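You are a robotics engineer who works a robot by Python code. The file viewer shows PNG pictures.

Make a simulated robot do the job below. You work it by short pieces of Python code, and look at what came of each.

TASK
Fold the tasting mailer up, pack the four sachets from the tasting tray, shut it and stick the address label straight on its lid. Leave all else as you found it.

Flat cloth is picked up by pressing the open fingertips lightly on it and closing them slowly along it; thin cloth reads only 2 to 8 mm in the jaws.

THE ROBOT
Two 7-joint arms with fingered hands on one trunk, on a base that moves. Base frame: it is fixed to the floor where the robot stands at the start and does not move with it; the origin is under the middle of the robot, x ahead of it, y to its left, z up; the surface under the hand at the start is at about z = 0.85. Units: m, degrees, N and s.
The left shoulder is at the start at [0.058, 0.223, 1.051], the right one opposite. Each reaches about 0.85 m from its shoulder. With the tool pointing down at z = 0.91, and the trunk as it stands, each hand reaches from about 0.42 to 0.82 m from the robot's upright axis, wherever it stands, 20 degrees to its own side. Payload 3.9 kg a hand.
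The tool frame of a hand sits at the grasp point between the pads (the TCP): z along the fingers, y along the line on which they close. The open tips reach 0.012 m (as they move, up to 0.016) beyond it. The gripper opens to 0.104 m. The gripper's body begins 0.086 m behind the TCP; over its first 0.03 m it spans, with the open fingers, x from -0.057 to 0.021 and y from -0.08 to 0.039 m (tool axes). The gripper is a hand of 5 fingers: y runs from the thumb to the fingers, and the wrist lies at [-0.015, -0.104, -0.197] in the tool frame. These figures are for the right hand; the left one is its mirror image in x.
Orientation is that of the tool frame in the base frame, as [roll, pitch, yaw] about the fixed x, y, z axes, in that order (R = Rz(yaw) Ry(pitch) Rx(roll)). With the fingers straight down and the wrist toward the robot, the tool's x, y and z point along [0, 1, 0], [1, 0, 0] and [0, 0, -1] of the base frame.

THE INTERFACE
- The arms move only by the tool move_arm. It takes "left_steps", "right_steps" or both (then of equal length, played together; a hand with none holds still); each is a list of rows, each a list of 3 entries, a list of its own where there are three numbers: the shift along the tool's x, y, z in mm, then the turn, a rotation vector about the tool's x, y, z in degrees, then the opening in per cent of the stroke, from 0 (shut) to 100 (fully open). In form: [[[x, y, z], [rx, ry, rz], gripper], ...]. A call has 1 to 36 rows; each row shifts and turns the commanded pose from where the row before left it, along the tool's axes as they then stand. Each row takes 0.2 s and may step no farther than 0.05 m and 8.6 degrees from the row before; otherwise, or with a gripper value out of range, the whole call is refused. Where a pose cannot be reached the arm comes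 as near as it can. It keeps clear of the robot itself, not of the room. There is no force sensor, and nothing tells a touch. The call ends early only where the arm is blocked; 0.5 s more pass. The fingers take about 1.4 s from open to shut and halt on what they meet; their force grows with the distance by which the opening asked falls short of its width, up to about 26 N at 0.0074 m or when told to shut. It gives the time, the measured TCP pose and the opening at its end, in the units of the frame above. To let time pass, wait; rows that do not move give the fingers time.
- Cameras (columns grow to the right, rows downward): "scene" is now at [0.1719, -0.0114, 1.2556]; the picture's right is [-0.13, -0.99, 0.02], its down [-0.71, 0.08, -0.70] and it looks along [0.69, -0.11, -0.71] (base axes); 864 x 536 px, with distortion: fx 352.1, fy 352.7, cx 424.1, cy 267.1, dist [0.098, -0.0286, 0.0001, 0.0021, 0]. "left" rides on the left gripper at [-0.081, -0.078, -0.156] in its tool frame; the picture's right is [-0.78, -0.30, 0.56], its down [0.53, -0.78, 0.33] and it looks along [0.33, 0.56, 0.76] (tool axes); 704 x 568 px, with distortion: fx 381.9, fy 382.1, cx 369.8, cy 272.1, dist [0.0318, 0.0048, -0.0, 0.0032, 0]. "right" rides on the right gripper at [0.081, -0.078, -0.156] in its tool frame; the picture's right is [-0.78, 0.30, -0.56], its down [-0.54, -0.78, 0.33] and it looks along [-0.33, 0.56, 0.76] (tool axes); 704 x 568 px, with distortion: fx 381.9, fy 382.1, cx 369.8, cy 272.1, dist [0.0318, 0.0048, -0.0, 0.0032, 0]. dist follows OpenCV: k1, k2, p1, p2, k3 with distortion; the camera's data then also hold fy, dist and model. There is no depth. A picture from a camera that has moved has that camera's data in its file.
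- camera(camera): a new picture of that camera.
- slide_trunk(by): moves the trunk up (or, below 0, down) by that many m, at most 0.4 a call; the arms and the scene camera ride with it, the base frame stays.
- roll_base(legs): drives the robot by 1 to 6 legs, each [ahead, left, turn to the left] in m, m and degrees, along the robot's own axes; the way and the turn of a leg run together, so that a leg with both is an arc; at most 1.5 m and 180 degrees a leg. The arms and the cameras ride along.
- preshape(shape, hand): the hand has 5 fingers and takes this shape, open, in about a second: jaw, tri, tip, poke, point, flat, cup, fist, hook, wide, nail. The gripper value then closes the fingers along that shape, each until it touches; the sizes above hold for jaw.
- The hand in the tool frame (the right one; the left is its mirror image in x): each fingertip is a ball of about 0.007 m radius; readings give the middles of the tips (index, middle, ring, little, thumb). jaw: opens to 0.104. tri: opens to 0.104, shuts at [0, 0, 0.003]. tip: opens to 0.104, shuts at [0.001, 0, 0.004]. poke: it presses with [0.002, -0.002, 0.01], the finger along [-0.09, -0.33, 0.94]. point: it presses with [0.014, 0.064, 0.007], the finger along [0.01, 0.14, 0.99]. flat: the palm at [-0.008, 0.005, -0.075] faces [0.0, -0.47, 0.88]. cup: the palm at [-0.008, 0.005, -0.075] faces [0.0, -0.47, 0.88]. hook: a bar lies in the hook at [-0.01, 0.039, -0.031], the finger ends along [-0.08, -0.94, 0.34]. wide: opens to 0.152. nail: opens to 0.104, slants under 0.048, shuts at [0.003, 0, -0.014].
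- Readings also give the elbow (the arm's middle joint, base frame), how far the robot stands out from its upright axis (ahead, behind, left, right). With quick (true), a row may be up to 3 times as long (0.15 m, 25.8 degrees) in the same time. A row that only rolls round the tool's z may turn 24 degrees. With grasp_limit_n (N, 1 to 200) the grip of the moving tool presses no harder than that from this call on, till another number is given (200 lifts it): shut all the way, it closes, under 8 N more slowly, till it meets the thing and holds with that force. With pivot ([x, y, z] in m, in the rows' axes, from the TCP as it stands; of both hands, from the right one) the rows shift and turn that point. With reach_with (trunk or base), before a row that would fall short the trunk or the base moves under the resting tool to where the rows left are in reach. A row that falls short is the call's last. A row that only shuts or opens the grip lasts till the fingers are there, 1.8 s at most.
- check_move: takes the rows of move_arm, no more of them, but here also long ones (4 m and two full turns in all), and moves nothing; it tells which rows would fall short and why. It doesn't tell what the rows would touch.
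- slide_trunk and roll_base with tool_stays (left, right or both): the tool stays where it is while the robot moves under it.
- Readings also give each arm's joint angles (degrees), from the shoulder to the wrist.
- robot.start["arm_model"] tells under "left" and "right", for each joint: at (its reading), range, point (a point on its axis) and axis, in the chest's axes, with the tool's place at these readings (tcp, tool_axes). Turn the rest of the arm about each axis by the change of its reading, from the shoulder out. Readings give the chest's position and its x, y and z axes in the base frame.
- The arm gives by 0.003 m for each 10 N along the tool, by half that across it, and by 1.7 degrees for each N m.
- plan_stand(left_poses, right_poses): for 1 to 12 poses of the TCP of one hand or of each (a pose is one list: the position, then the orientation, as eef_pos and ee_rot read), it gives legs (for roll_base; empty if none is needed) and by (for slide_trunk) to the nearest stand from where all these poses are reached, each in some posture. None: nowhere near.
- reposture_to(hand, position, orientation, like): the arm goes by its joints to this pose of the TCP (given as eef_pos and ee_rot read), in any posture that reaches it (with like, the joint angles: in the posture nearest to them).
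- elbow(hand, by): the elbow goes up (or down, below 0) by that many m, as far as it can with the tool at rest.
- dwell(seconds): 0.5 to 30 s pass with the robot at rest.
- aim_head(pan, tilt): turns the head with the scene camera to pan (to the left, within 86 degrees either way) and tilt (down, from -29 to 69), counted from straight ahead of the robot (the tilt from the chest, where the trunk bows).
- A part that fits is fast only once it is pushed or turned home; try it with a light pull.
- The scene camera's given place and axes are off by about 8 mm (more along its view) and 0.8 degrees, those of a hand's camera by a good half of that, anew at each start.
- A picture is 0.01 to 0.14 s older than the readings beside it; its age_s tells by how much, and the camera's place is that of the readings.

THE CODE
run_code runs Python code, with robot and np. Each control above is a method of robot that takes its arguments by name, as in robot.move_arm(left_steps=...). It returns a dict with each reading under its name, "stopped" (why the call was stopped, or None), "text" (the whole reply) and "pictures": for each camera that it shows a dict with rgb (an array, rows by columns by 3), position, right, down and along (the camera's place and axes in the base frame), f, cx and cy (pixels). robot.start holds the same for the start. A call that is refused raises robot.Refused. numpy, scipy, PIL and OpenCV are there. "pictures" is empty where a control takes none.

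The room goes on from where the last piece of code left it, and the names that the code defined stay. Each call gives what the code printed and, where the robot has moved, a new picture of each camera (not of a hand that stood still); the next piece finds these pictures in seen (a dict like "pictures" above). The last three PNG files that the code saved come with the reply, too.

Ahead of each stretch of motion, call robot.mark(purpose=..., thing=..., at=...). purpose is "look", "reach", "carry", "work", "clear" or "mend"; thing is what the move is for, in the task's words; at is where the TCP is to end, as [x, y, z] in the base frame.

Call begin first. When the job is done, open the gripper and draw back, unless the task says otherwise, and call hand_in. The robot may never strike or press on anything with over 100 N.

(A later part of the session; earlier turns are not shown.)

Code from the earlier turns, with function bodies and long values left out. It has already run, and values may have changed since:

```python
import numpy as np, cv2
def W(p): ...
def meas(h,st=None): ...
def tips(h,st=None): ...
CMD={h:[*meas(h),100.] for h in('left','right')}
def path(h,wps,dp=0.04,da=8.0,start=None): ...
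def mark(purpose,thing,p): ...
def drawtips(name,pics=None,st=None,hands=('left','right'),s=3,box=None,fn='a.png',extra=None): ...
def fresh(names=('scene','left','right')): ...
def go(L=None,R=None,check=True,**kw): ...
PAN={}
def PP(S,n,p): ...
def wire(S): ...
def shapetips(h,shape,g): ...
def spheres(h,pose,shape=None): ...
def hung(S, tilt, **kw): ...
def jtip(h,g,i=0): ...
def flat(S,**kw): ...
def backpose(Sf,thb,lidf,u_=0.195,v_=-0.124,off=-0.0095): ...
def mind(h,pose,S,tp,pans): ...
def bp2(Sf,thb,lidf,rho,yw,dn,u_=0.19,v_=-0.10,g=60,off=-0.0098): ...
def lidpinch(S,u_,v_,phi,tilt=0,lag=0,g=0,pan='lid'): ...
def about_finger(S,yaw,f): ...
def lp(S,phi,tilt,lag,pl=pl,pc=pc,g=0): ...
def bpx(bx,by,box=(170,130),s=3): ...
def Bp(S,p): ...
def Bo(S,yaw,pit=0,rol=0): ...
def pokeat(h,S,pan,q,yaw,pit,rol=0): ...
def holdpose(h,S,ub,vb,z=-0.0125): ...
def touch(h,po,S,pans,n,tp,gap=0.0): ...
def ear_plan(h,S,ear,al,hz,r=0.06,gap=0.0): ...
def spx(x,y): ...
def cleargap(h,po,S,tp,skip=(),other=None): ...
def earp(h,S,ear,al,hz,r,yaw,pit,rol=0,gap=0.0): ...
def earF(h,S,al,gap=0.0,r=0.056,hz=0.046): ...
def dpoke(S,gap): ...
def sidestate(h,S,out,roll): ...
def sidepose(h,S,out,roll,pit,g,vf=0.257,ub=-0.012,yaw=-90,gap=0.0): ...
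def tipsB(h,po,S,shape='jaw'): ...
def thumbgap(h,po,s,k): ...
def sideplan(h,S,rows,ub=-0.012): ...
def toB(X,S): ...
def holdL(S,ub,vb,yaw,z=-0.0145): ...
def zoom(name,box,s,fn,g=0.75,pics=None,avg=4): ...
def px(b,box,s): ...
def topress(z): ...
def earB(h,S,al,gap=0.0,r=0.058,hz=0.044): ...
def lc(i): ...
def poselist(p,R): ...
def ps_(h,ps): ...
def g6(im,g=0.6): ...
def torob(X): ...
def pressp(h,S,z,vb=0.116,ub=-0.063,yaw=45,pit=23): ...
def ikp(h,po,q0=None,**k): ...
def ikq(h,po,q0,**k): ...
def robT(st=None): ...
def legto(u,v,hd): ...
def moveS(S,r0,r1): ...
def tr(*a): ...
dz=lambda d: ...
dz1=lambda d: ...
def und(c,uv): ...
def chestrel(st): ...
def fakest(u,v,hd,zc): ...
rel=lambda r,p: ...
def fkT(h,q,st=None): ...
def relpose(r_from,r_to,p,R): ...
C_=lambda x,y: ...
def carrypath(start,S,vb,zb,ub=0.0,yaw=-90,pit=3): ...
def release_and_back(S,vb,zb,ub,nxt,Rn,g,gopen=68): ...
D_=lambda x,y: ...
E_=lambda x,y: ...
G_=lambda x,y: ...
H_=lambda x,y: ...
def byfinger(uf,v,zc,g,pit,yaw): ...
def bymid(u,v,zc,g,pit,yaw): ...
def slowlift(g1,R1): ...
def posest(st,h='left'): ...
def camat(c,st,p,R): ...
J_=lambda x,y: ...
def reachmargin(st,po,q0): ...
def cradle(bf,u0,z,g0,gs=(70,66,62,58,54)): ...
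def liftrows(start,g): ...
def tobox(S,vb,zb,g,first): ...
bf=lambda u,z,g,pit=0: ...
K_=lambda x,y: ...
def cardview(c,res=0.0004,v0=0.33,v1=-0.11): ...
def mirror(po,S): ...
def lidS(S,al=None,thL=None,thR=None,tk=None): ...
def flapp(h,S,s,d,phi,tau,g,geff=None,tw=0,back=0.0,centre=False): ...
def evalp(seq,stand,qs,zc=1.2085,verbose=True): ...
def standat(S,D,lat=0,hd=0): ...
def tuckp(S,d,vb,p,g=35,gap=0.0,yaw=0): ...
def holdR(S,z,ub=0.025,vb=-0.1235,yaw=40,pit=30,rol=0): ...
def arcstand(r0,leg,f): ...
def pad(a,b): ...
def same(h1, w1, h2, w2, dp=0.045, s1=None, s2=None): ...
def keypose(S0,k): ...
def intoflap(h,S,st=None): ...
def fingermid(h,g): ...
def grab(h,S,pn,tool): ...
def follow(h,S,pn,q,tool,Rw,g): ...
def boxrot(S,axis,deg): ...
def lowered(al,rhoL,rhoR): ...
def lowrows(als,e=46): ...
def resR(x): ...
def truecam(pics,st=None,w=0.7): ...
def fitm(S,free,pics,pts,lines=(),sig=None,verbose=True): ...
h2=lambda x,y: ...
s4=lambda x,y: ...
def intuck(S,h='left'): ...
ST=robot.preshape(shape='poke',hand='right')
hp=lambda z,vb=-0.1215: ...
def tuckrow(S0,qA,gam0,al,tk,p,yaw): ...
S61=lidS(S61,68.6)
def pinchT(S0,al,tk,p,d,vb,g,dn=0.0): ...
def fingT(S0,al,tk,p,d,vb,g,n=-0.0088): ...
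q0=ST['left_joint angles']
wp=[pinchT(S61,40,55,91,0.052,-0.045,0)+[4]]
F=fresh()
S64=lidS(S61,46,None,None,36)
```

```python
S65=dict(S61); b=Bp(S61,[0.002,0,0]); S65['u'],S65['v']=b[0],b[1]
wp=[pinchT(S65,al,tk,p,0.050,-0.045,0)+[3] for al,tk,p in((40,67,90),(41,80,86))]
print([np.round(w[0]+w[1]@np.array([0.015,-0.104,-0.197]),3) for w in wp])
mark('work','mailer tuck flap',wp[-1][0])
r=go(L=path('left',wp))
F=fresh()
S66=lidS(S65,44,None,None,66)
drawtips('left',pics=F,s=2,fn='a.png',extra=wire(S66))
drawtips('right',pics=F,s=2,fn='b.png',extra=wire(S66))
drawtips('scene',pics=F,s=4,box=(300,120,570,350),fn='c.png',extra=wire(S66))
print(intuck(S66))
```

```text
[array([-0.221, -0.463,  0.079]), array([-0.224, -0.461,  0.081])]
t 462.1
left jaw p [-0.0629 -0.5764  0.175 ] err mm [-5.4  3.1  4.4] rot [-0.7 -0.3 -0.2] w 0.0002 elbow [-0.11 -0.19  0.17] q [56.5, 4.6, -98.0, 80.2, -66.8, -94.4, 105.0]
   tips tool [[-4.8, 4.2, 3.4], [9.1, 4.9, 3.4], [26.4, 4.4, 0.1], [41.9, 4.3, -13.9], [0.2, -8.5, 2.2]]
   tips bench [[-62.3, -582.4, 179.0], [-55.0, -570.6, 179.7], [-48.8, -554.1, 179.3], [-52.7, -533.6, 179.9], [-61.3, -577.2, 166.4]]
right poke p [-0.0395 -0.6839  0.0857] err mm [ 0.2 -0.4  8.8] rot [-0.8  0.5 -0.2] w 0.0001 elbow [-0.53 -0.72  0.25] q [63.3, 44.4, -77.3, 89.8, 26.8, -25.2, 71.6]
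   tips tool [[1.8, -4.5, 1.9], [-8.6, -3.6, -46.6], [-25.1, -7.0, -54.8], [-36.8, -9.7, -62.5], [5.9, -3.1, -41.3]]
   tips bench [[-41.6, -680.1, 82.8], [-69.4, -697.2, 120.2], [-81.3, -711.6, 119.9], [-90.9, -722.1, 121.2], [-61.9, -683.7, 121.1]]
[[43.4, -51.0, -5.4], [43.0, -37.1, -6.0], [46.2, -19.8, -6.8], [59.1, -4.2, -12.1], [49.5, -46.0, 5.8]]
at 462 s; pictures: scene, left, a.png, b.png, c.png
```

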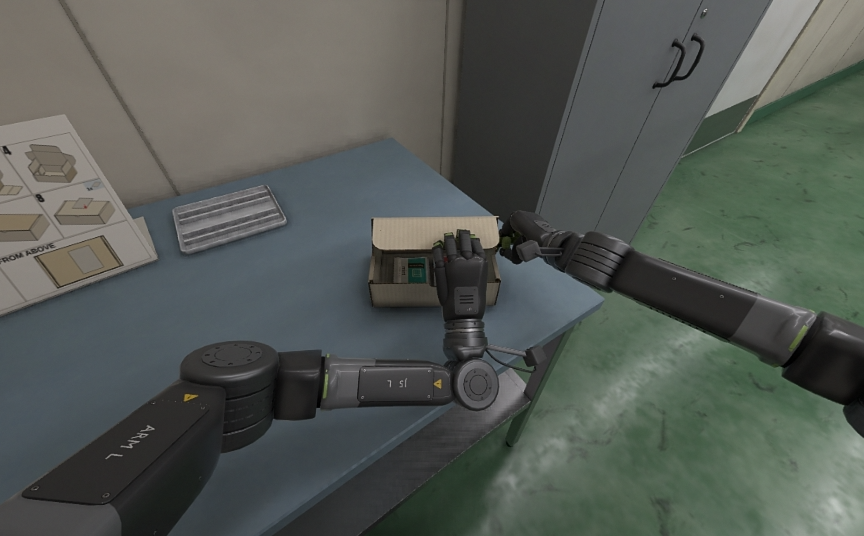

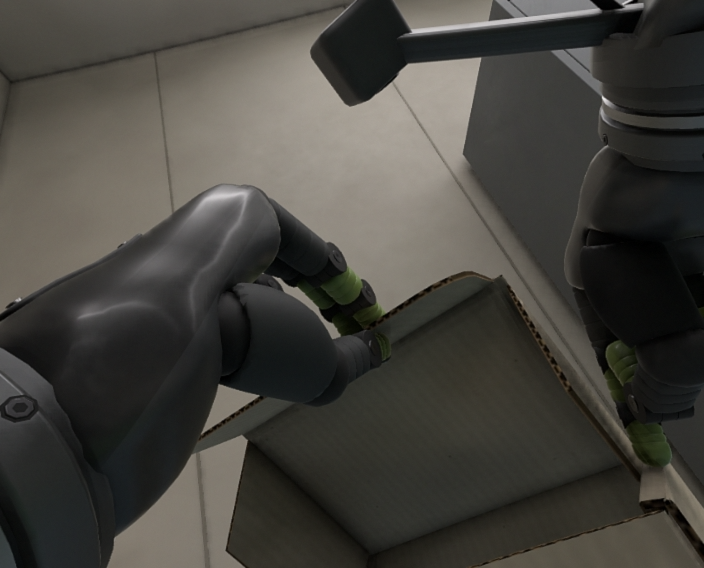

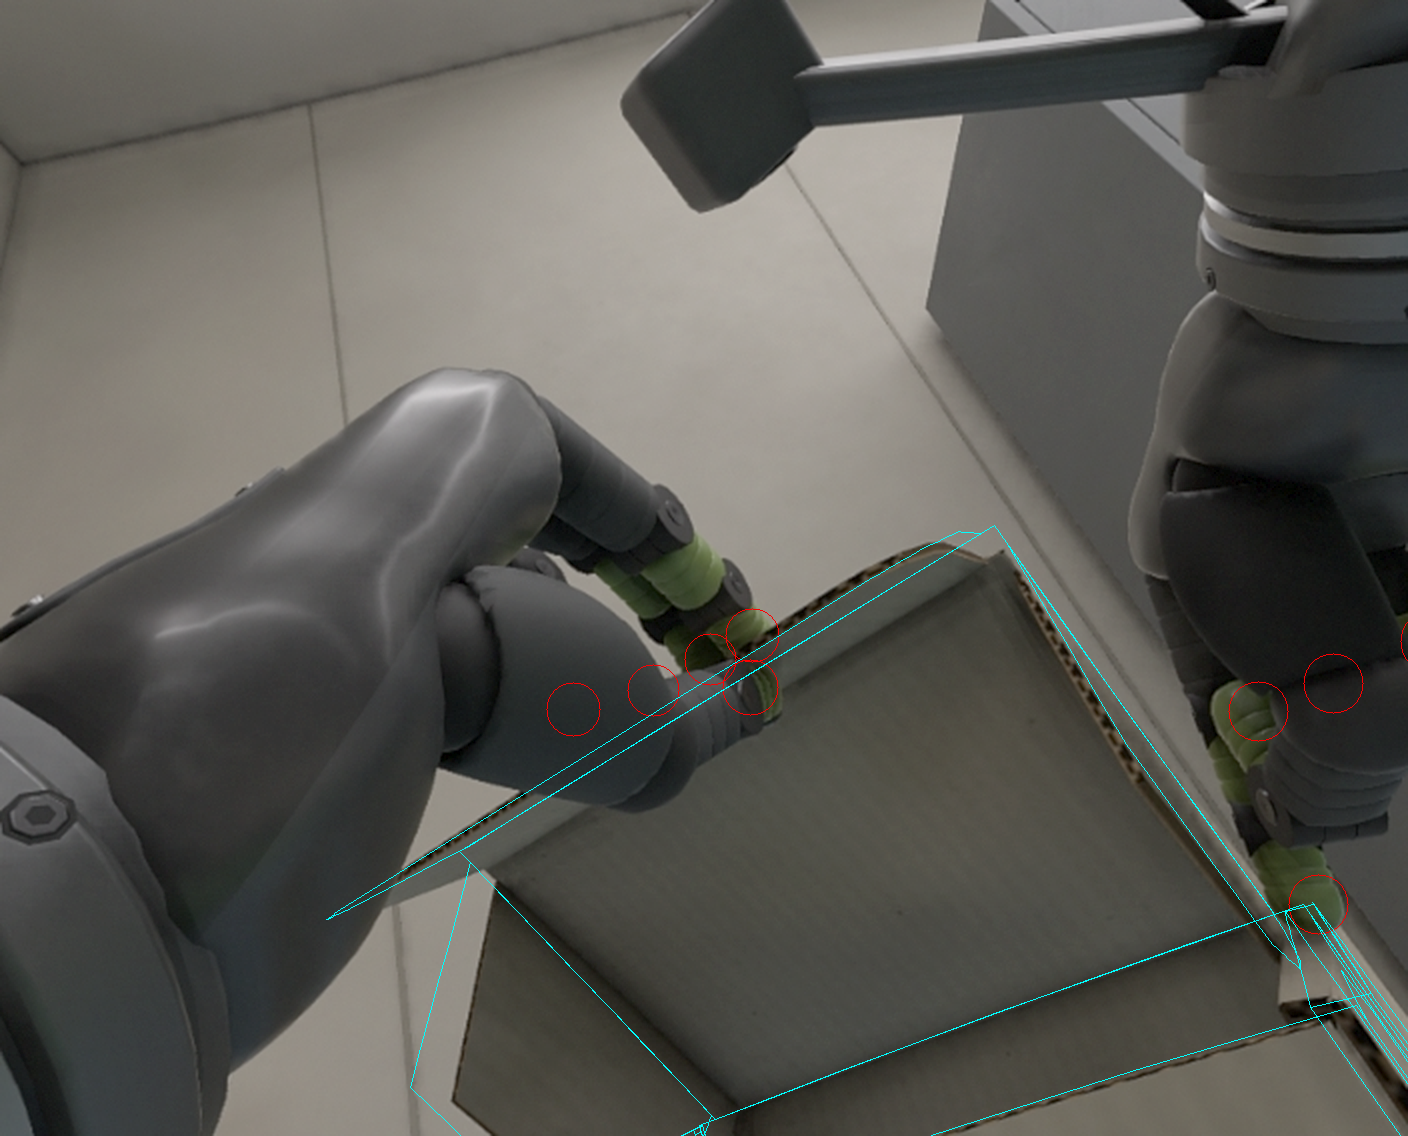

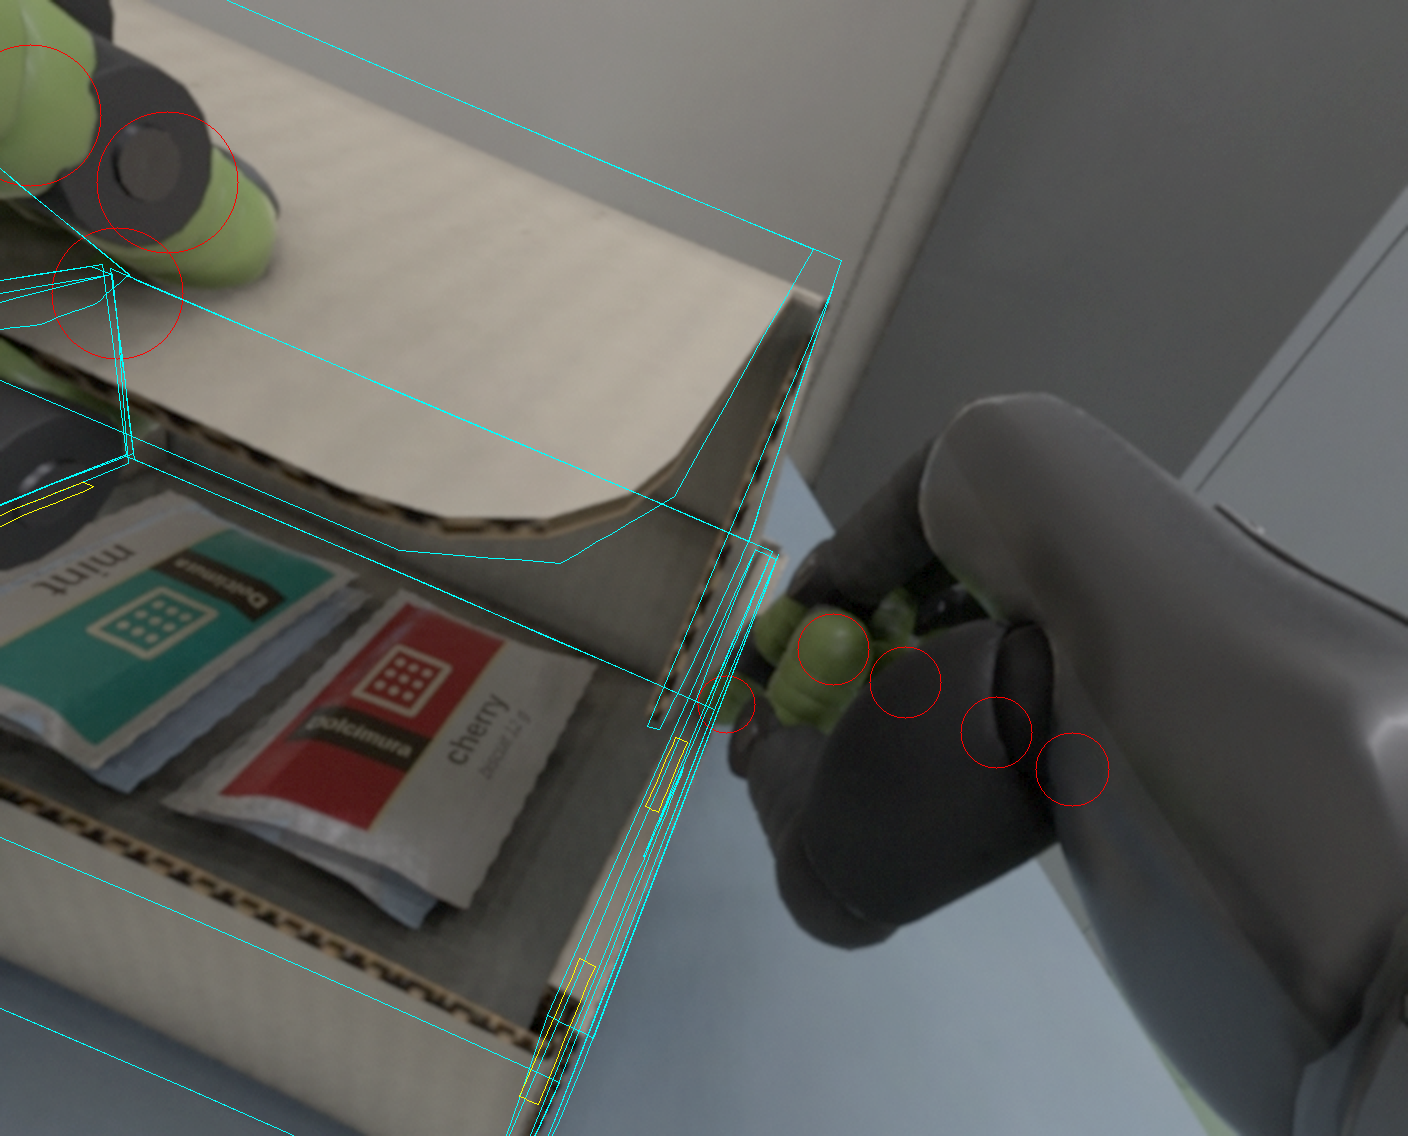

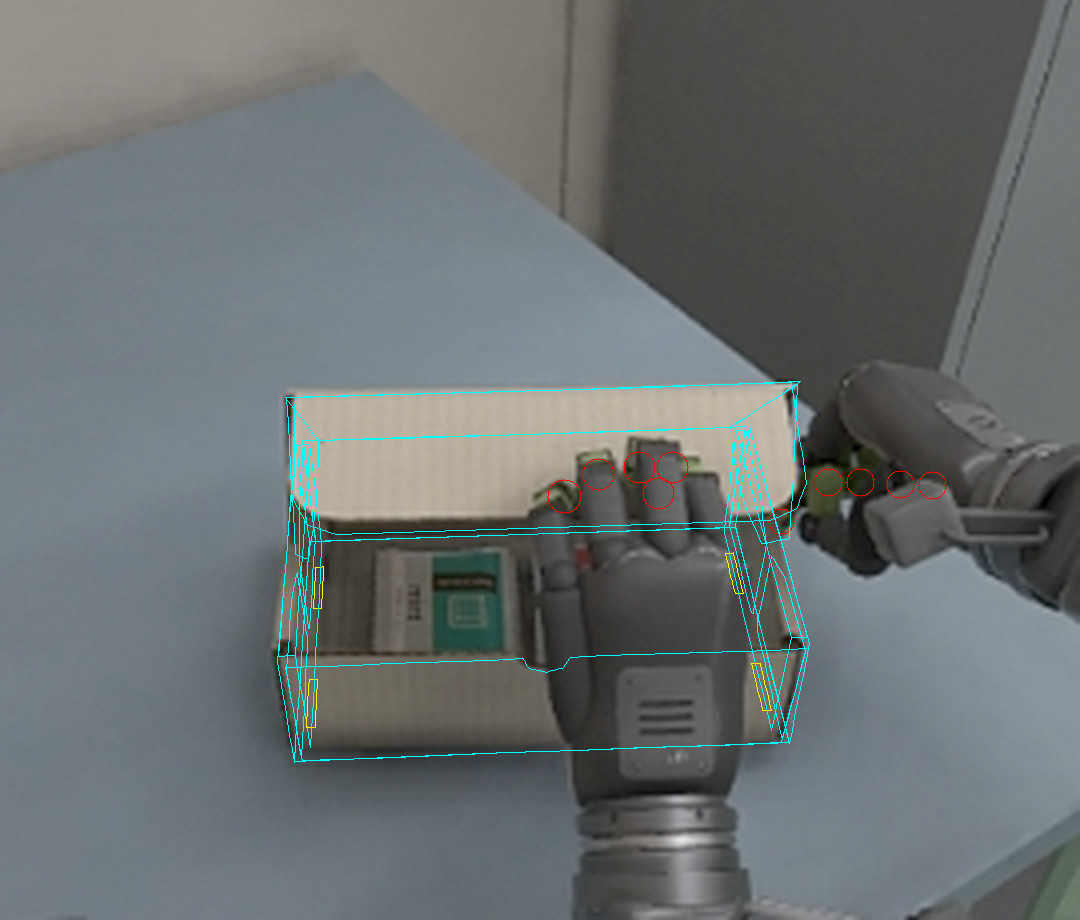

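```python
zoom('scene',(300,120,570,350),4,'a.png',avg=6)
zoom('right',(0,0,704,568),2,'b.png')
print(PAN['front']['poly'].round(4).tolist()); print(PAN['stripR']['poly'].round(4).tolist())
```

```text
[[-0.0797, -0.1205, 0.0], [-0.0797, 0.1205, 0.0], [-0.1546, 0.1205, 0.0], [-0.1546, 0.011, 0.0], [-0.147, 0.008, 0.0], [-0.144, 0.0, 0.0], [-0.147, -0.008, 0.0], [-0.1546, -0.011, 0.0], [-0.1546, -0.1205, 0.0]]
[[-0.0765, -0.1987, 0.0], [-0.0765, -0.2066, 0.0], [0.0765, -0.2066, 0.0], [0.0765, -0.1987, 0.0]]
at 462 s; pictures: a.png, b.png
```

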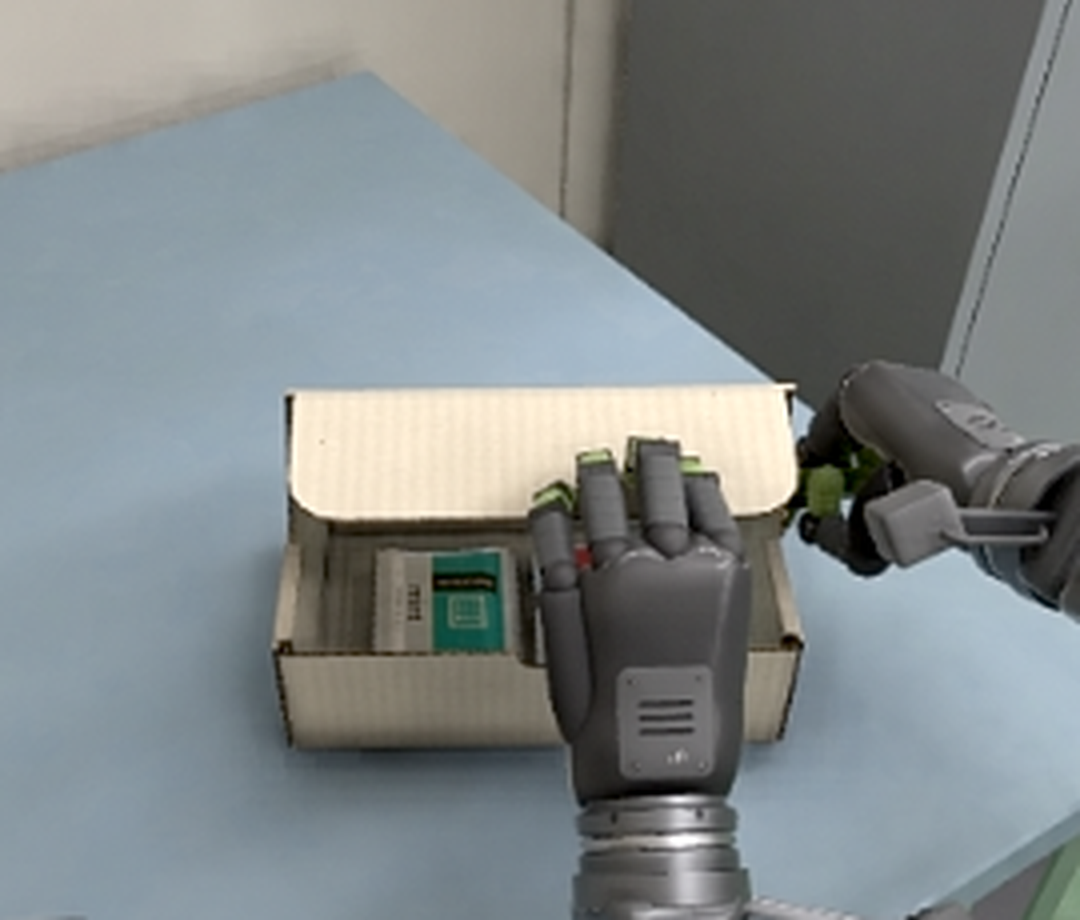

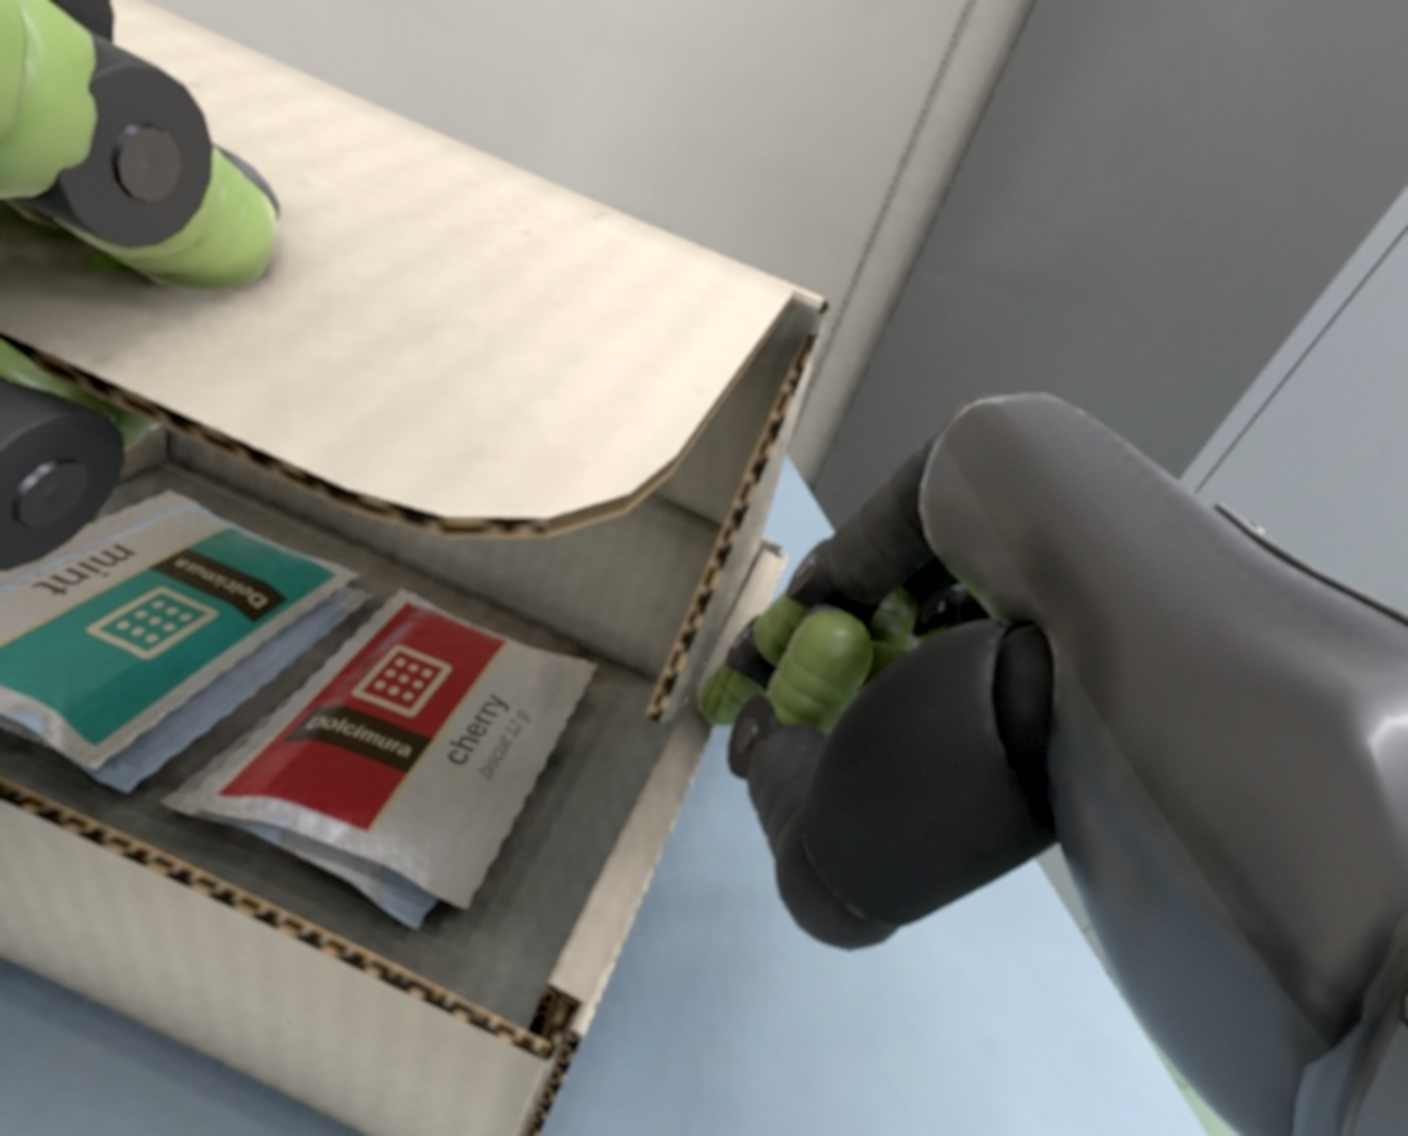

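```python
pts=[('scene','front',[-0.0797,0.1205,0],s4(292,746)),('scene','front',[-0.0797,-0.1205,0],s4(779,740)),
('scene','front',[-0.1546,0.1205,0],s4(283,655)),('scene','front',[-0.1546,-0.1205,0],s4(796,650)),
('scene','lid',[0.309,0.112,0],s4(286,392)),('scene','lid',[0.309,-0.112,0],s4(796,385)),
('right','front',[-0.1546,-0.1205,0],h2(549,1056)),('right','lid',[0.309,-0.112,0],h2(828,300)),
('left','lid',[0.309,-0.112,0.002],h2(1003,553)),('left','lid',[0.309,0.112,0.002],h2(483,870))]
lines=[('scene','tuck',[0.376,-0.09,0],[0.376,0.09,0],s4(400,517)),('scene','tuck',[0.376,-0.09,0],[0.376,0.09,0],s4(500,517)),
('right','front',[-0.1546,-0.12,0],[-0.1546,0.12,0],h2(0,800)),('right','tuck',[0.376,-0.09,0],[0.376,0.09,0],h2(200,425)),('right','tuck',[0.376,-0.09,0],[0.376,0.09,0],h2(350,492)),
('left','tuck',[0.376,-0.09,0.001],[0.376,0.09,0.001],h2(850,585)),('left','tuck',[0.376,-0.09,0.001],[0.376,0.09,0.001],h2(450,843))]
S67=fitm(S66,['u','v','yaw','lid','tuck','pit','front'],F,pts,lines,sig={'pit':1.0,'front':2})
print(intuck(S67))
print(np.round(toB(W(np.array(tips('right'))),S67)*1000,1))
drawtips('left',pics=F,s=2,fn='a.png',extra=wire(S67))
drawtips('right',pics=F,s=2,fn='b.png',extra=wire(S67))
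drawtips('scene',pics=F,s=4,box=(300,120,570,350),fn='c.png',extra=wire(S67))
```

```text
[1.6, -1.2, -0.7, -1.2, -0.4, -1.0, 1.2, -1.4, 0.1, 0.5, 0.1, 0.7, 0.1, 2.1, -1.9, -4.4, 0.9, -3.2, -2.6, -0.6, 0.5, 0.2, -1.3, -0.1, 0.2, -0.4, -0.4]
{'u': (0.0302, 2.3), 'v': (-0.5789, 1.6), 'yaw': (-32.9, 0.3), 'lid': (47.1, 0.6), 'tuck': (57.3, 1.3), 'pit': (1.4, 1.1), 'front': (83.6, 0.9)}
[[46.8, -53.1, -6.0], [46.9, -39.2, -6.7], [50.7, -22.0, -7.2], [64.6, -6.9, -11.0], [51.6, -48.2, 5.8]]
[[  -5.4 -124.    82.8]
 [ -19.5 -153.4  120.2]
 [ -21.6 -172.   119.9]
 [ -24.1 -186.   121.2]
 [ -20.5 -138.   121.1]]
at 462 s; pictures: a.png, b.png, c.png
```

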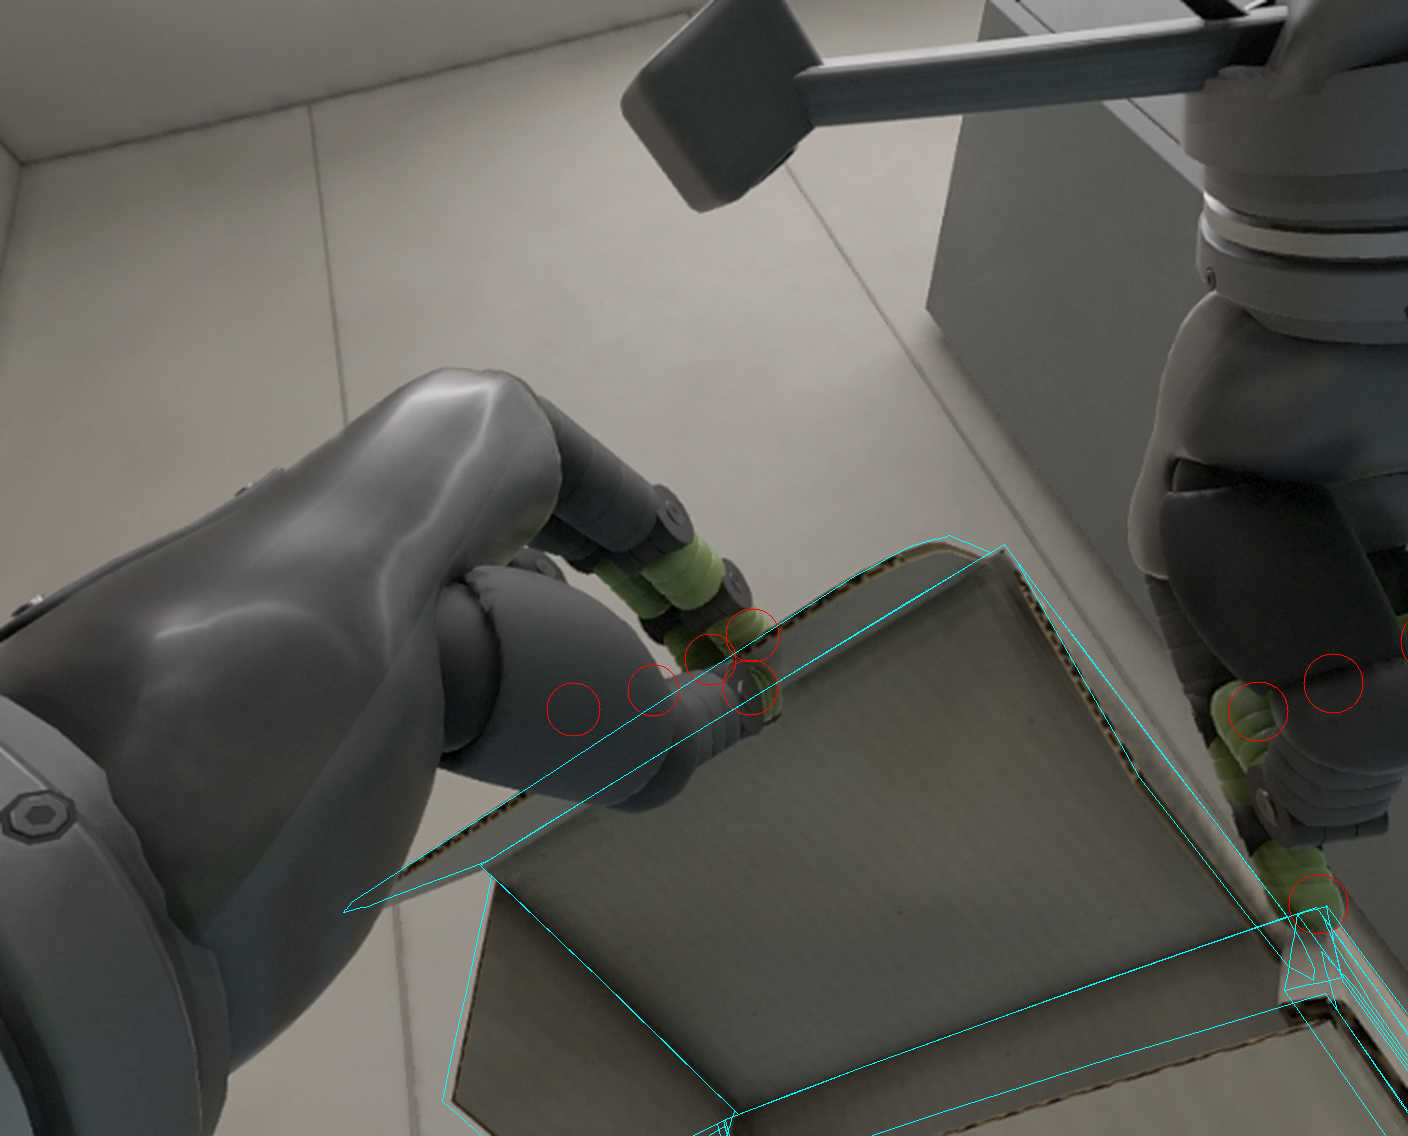

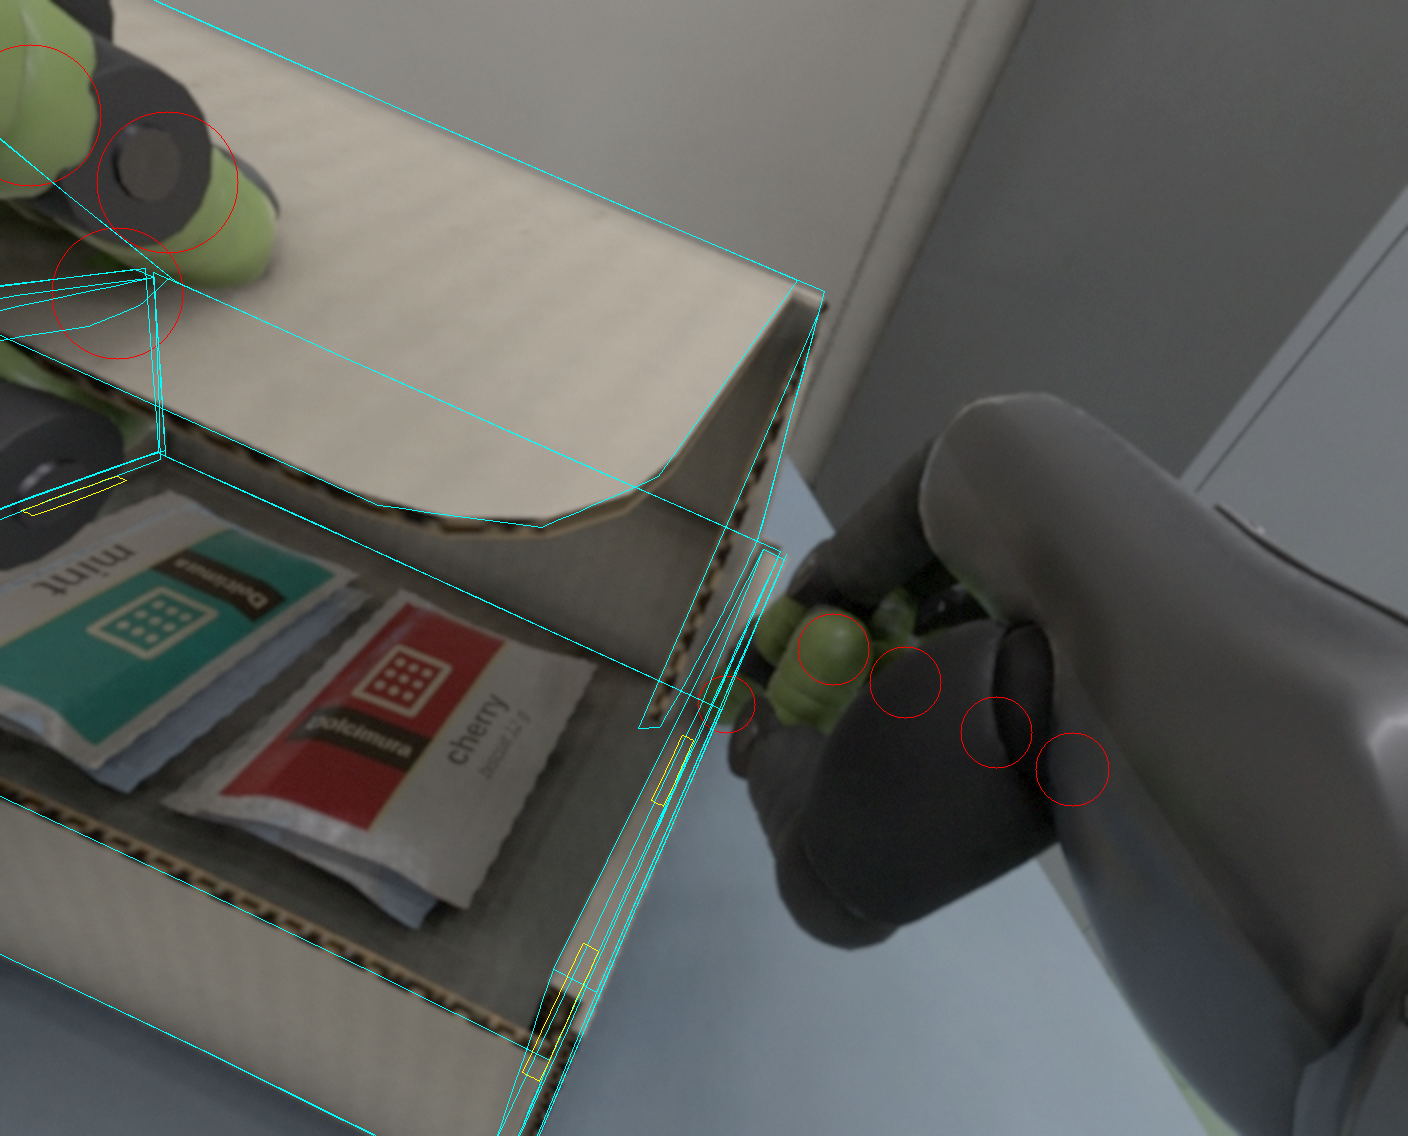

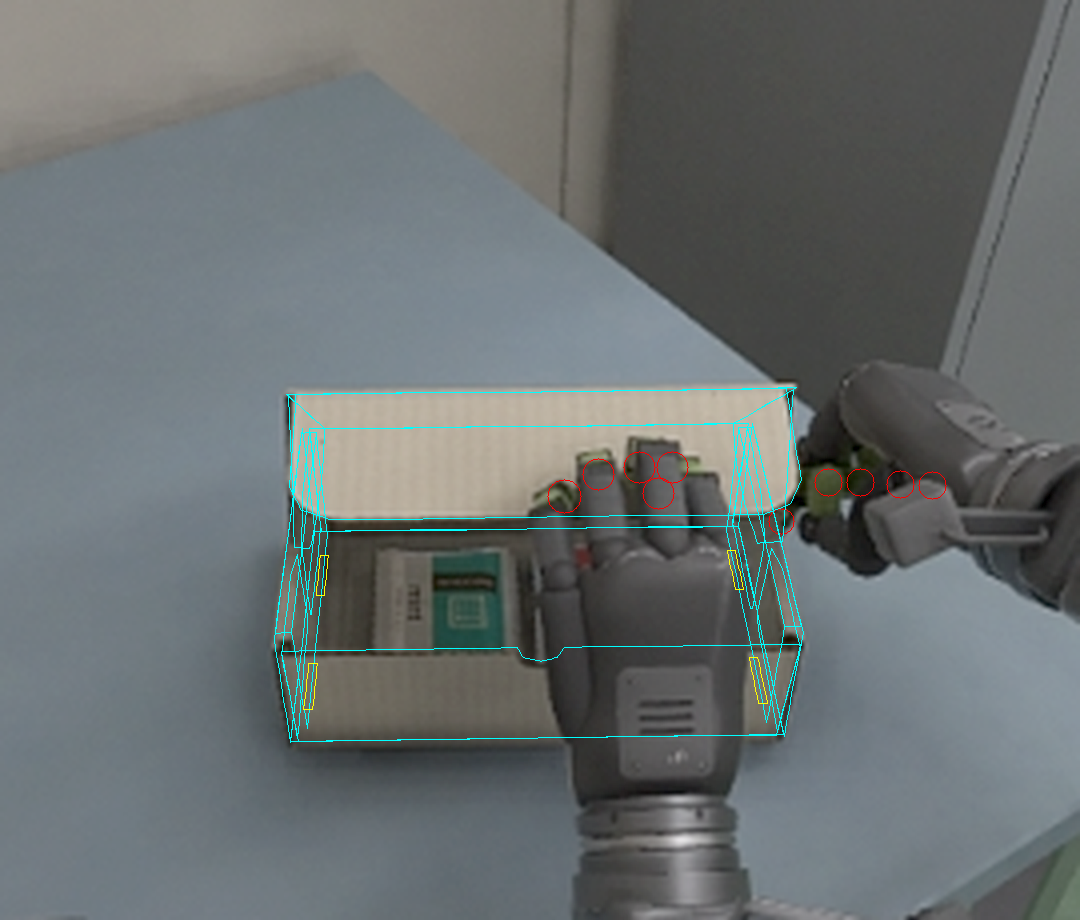

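```python
S68=dict(S67); S68['pit']=0; b=Bp(S67,[0.0,0,0]); S68['u'],S68['v']=b[0],b[1]
print(np.round(fingermid('left',0),4),np.round(fingermid('left',28),4))
plan=[(47,60,85,0.047,6),(48,63,83,0.0465,12),(49,66,81,0.046,18),(51,71,78,0.0448,24),(53,77,74,0.0433,28),(56,86,69,0.0412,28),(59,95,64,0.039,28),(62,101,61,0.0377,28),(68,101,58,0.0366,28),(73,98,56,0.036,28)]
q=ST['left_joint angles']; oth=spheres('right',CMD['right'],'poke') if False else None
for al,tk,p,d,g in plan:
    po=fingT(S68,al,tk,p,d,-0.046,g,n=-0.004); S=lidS(S68,al,None,None,tk)
    r_=ikq('left',po,q); q=r_[0]
    tipb=toB(W(PP(S,'tuck',[0.376,0,0])),S); 
    tp=shapetips('left','jaw',g); th_=toB(W(po[0]+po[1]@tp[4]),S); fi=toB(W(po[0]+po[1]@tp[0]),S)
    print(al,tk,p,'tcp',np.round(toB(W(po[0]),S)*1000),'tip',np.round(tipb[[0,2]]*1000),'finger',np.round(fi[[0,2]]*1000),'thumb',np.round(th_[[0,2]]*1000),'wrist',np.round(r_[3],3),'elb',np.round(r_[2],2),round(r_[1],1),round(r_[4]))
print('cmd now',np.round(toB(W(CMD['left'][0]),S68)*1000,1),'meas',np.round(toB(W(meas('left')[0]),S68)*1000,1))
```

```text
[0.0025 0.007  0.004 ] [0.0025 0.0216 0.0039]
47 60 85 tcp [-84. -49. 163.] tip [-97. 163.] finger [-79. 173.] thumb [-82. 152.] wrist [-0.231 -0.45   0.076] elb [-0.13 -0.17  0.14] 0.0 29
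48 63 83 tcp [-85. -49. 155.] tip [-98. 157.] finger [-80. 168.] thumb [-84. 141.] wrist [-0.235 -0.448  0.076] elb [-0.16 -0.16  0.11] 0.0 29
49 66 81 tcp [-87. -49. 148.] tip [-98. 151.] finger [-80. 163.] thumb [-87. 130.] wrist [-0.238 -0.445  0.075] elb [-0.18 -0.15  0.09] 0.0 28
51 71 78 tcp [-88. -49. 136.] tip [-97. 139.] finger [-81. 155.] thumb [-90. 116.] wrist [-0.242 -0.443  0.075] elb [-0.19 -0.14  0.08] 0.0 27
53 77 74 tcp [-89. -49. 126.] tip [-95. 128.] finger [-80. 146.] thumb [-93. 104.] wrist [-0.246 -0.44   0.08 ] elb [-0.2  -0.14  0.08] 0.0 26
56 86 69 tcp [-88. -49. 115.] tip [-90. 111.] finger [-77. 134.] thumb [-94.  93.] wrist [-0.248 -0.439  0.088] elb [-0.2  -0.14  0.08] 0.0 26
59 95 64 tcp [-86. -49. 106.] tip [-82.  97.] finger [-74. 124.] thumb [-94.  85.] wrist [-0.248 -0.439  0.099] elb [-0.2  -0.14  0.08] 0.0 26
62 101 61 tcp [-85. -49.  98.] tip [-76.  86.] finger [-72. 115.] thumb [-94.  77.] wrist [-0.247 -0.44   0.103] elb [-0.2  -0.14  0.08] 0.0 26
68 101 58 tcp [-89. -49.  84.] tip [-76.  70.] finger [-75. 100.] thumb [-99.  64.] wrist [-0.25  -0.438  0.1  ] elb [-0.2  -0.14  0.08] 0.0 26
73 98 56 tcp [-93. -49.  72.] tip [-79.  57.] finger [-78.  88.] thumb [-103.   52.] wrist [-0.252 -0.436  0.096] elb [-0.21 -0.14  0.07] 0.0 26
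cmd now [-73.3 -48.1 170.6] meas [-79.5 -48.5 175. ]
at 462 s; pictures: none, as the robot has not moved
```

```python
plan=[(46.5,65,85,0.047,6),(47,68,83,0.0465,12),(48,71,81,0.046,18),(50,76,78,0.0448,23),(52,82,74,0.0433,27)]
wp=[fingT(S68,al,tk,p,d,-0.046,g,n=-0.004)+[1] for al,tk,p,d,g in plan]
mark('work','mailer tuck flap',wp[-1][0])
r=go(L=path('left',wp))
F=fresh()
S69=lidS(S68,53,None,None,78)
drawtips('left',pics=F,s=2,fn='a.png',extra=wire(S69))
drawtips('right',pics=F,s=2,fn='b.png',extra=wire(S69))
drawtips('scene',pics=F,s=4,box=(300,120,570,350),fn='c.png',extra=wire(S69))
print(intuck(S69))
```

```text
t 463.7
left jaw p [-0.0725 -0.5725  0.1282] err mm [-4.6  0.8  1.8] rot [-0.2 -0.3  0.2] w 0.035 elbow [-0.11 -0.18  0.15] q [53.0, 6.6, -96.1, 85.5, -59.4, -90.5, 102.3]
   tips tool [[-5.8, 26.1, 3.0], [11.9, 26.7, 3.3], [26.8, 22.8, 0.7], [43.0, 23.4, -11.1], [-1.0, -22.3, 2.8]]
   tips bench [[-67.3, -582.8, 152.5], [-57.3, -568.3, 153.0], [-52.1, -553.9, 150.0], [-52.6, -534.2, 153.8], [-75.9, -571.4, 106.0]]
right poke p [-0.0401 -0.6846  0.0839] err mm [-0.4 -1.1  7. ] rot [-0.6  0.7 -0.1] w 0.0001 elbow [-0.53 -0.72  0.25] q [63.3, 44.5, -77.3, 89.9, 26.8, -25.3, 71.6]
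   tips tool [[1.8, -4.5, 1.9], [-8.6, -3.6, -46.6], [-25.1, -7.0, -54.8], [-36.8, -9.7, -62.5], [6.3, -3.4, -40.8]]
   tips bench [[-42.2, -680.7, 81.1], [-69.9, -698.0, 118.4], [-81.8, -712.5, 118.1], [-91.4, -722.9, 119.3], [-62.3, -684.0, 118.9]]
[[39.1, -56.3, -10.0], [38.4, -38.6, -10.1], [43.0, -23.6, -10.1], [48.9, -7.4, -20.2], [79.7, -51.3, 16.3]]
at 464 s; pictures: scene, left, a.png, b.png, c.png
```

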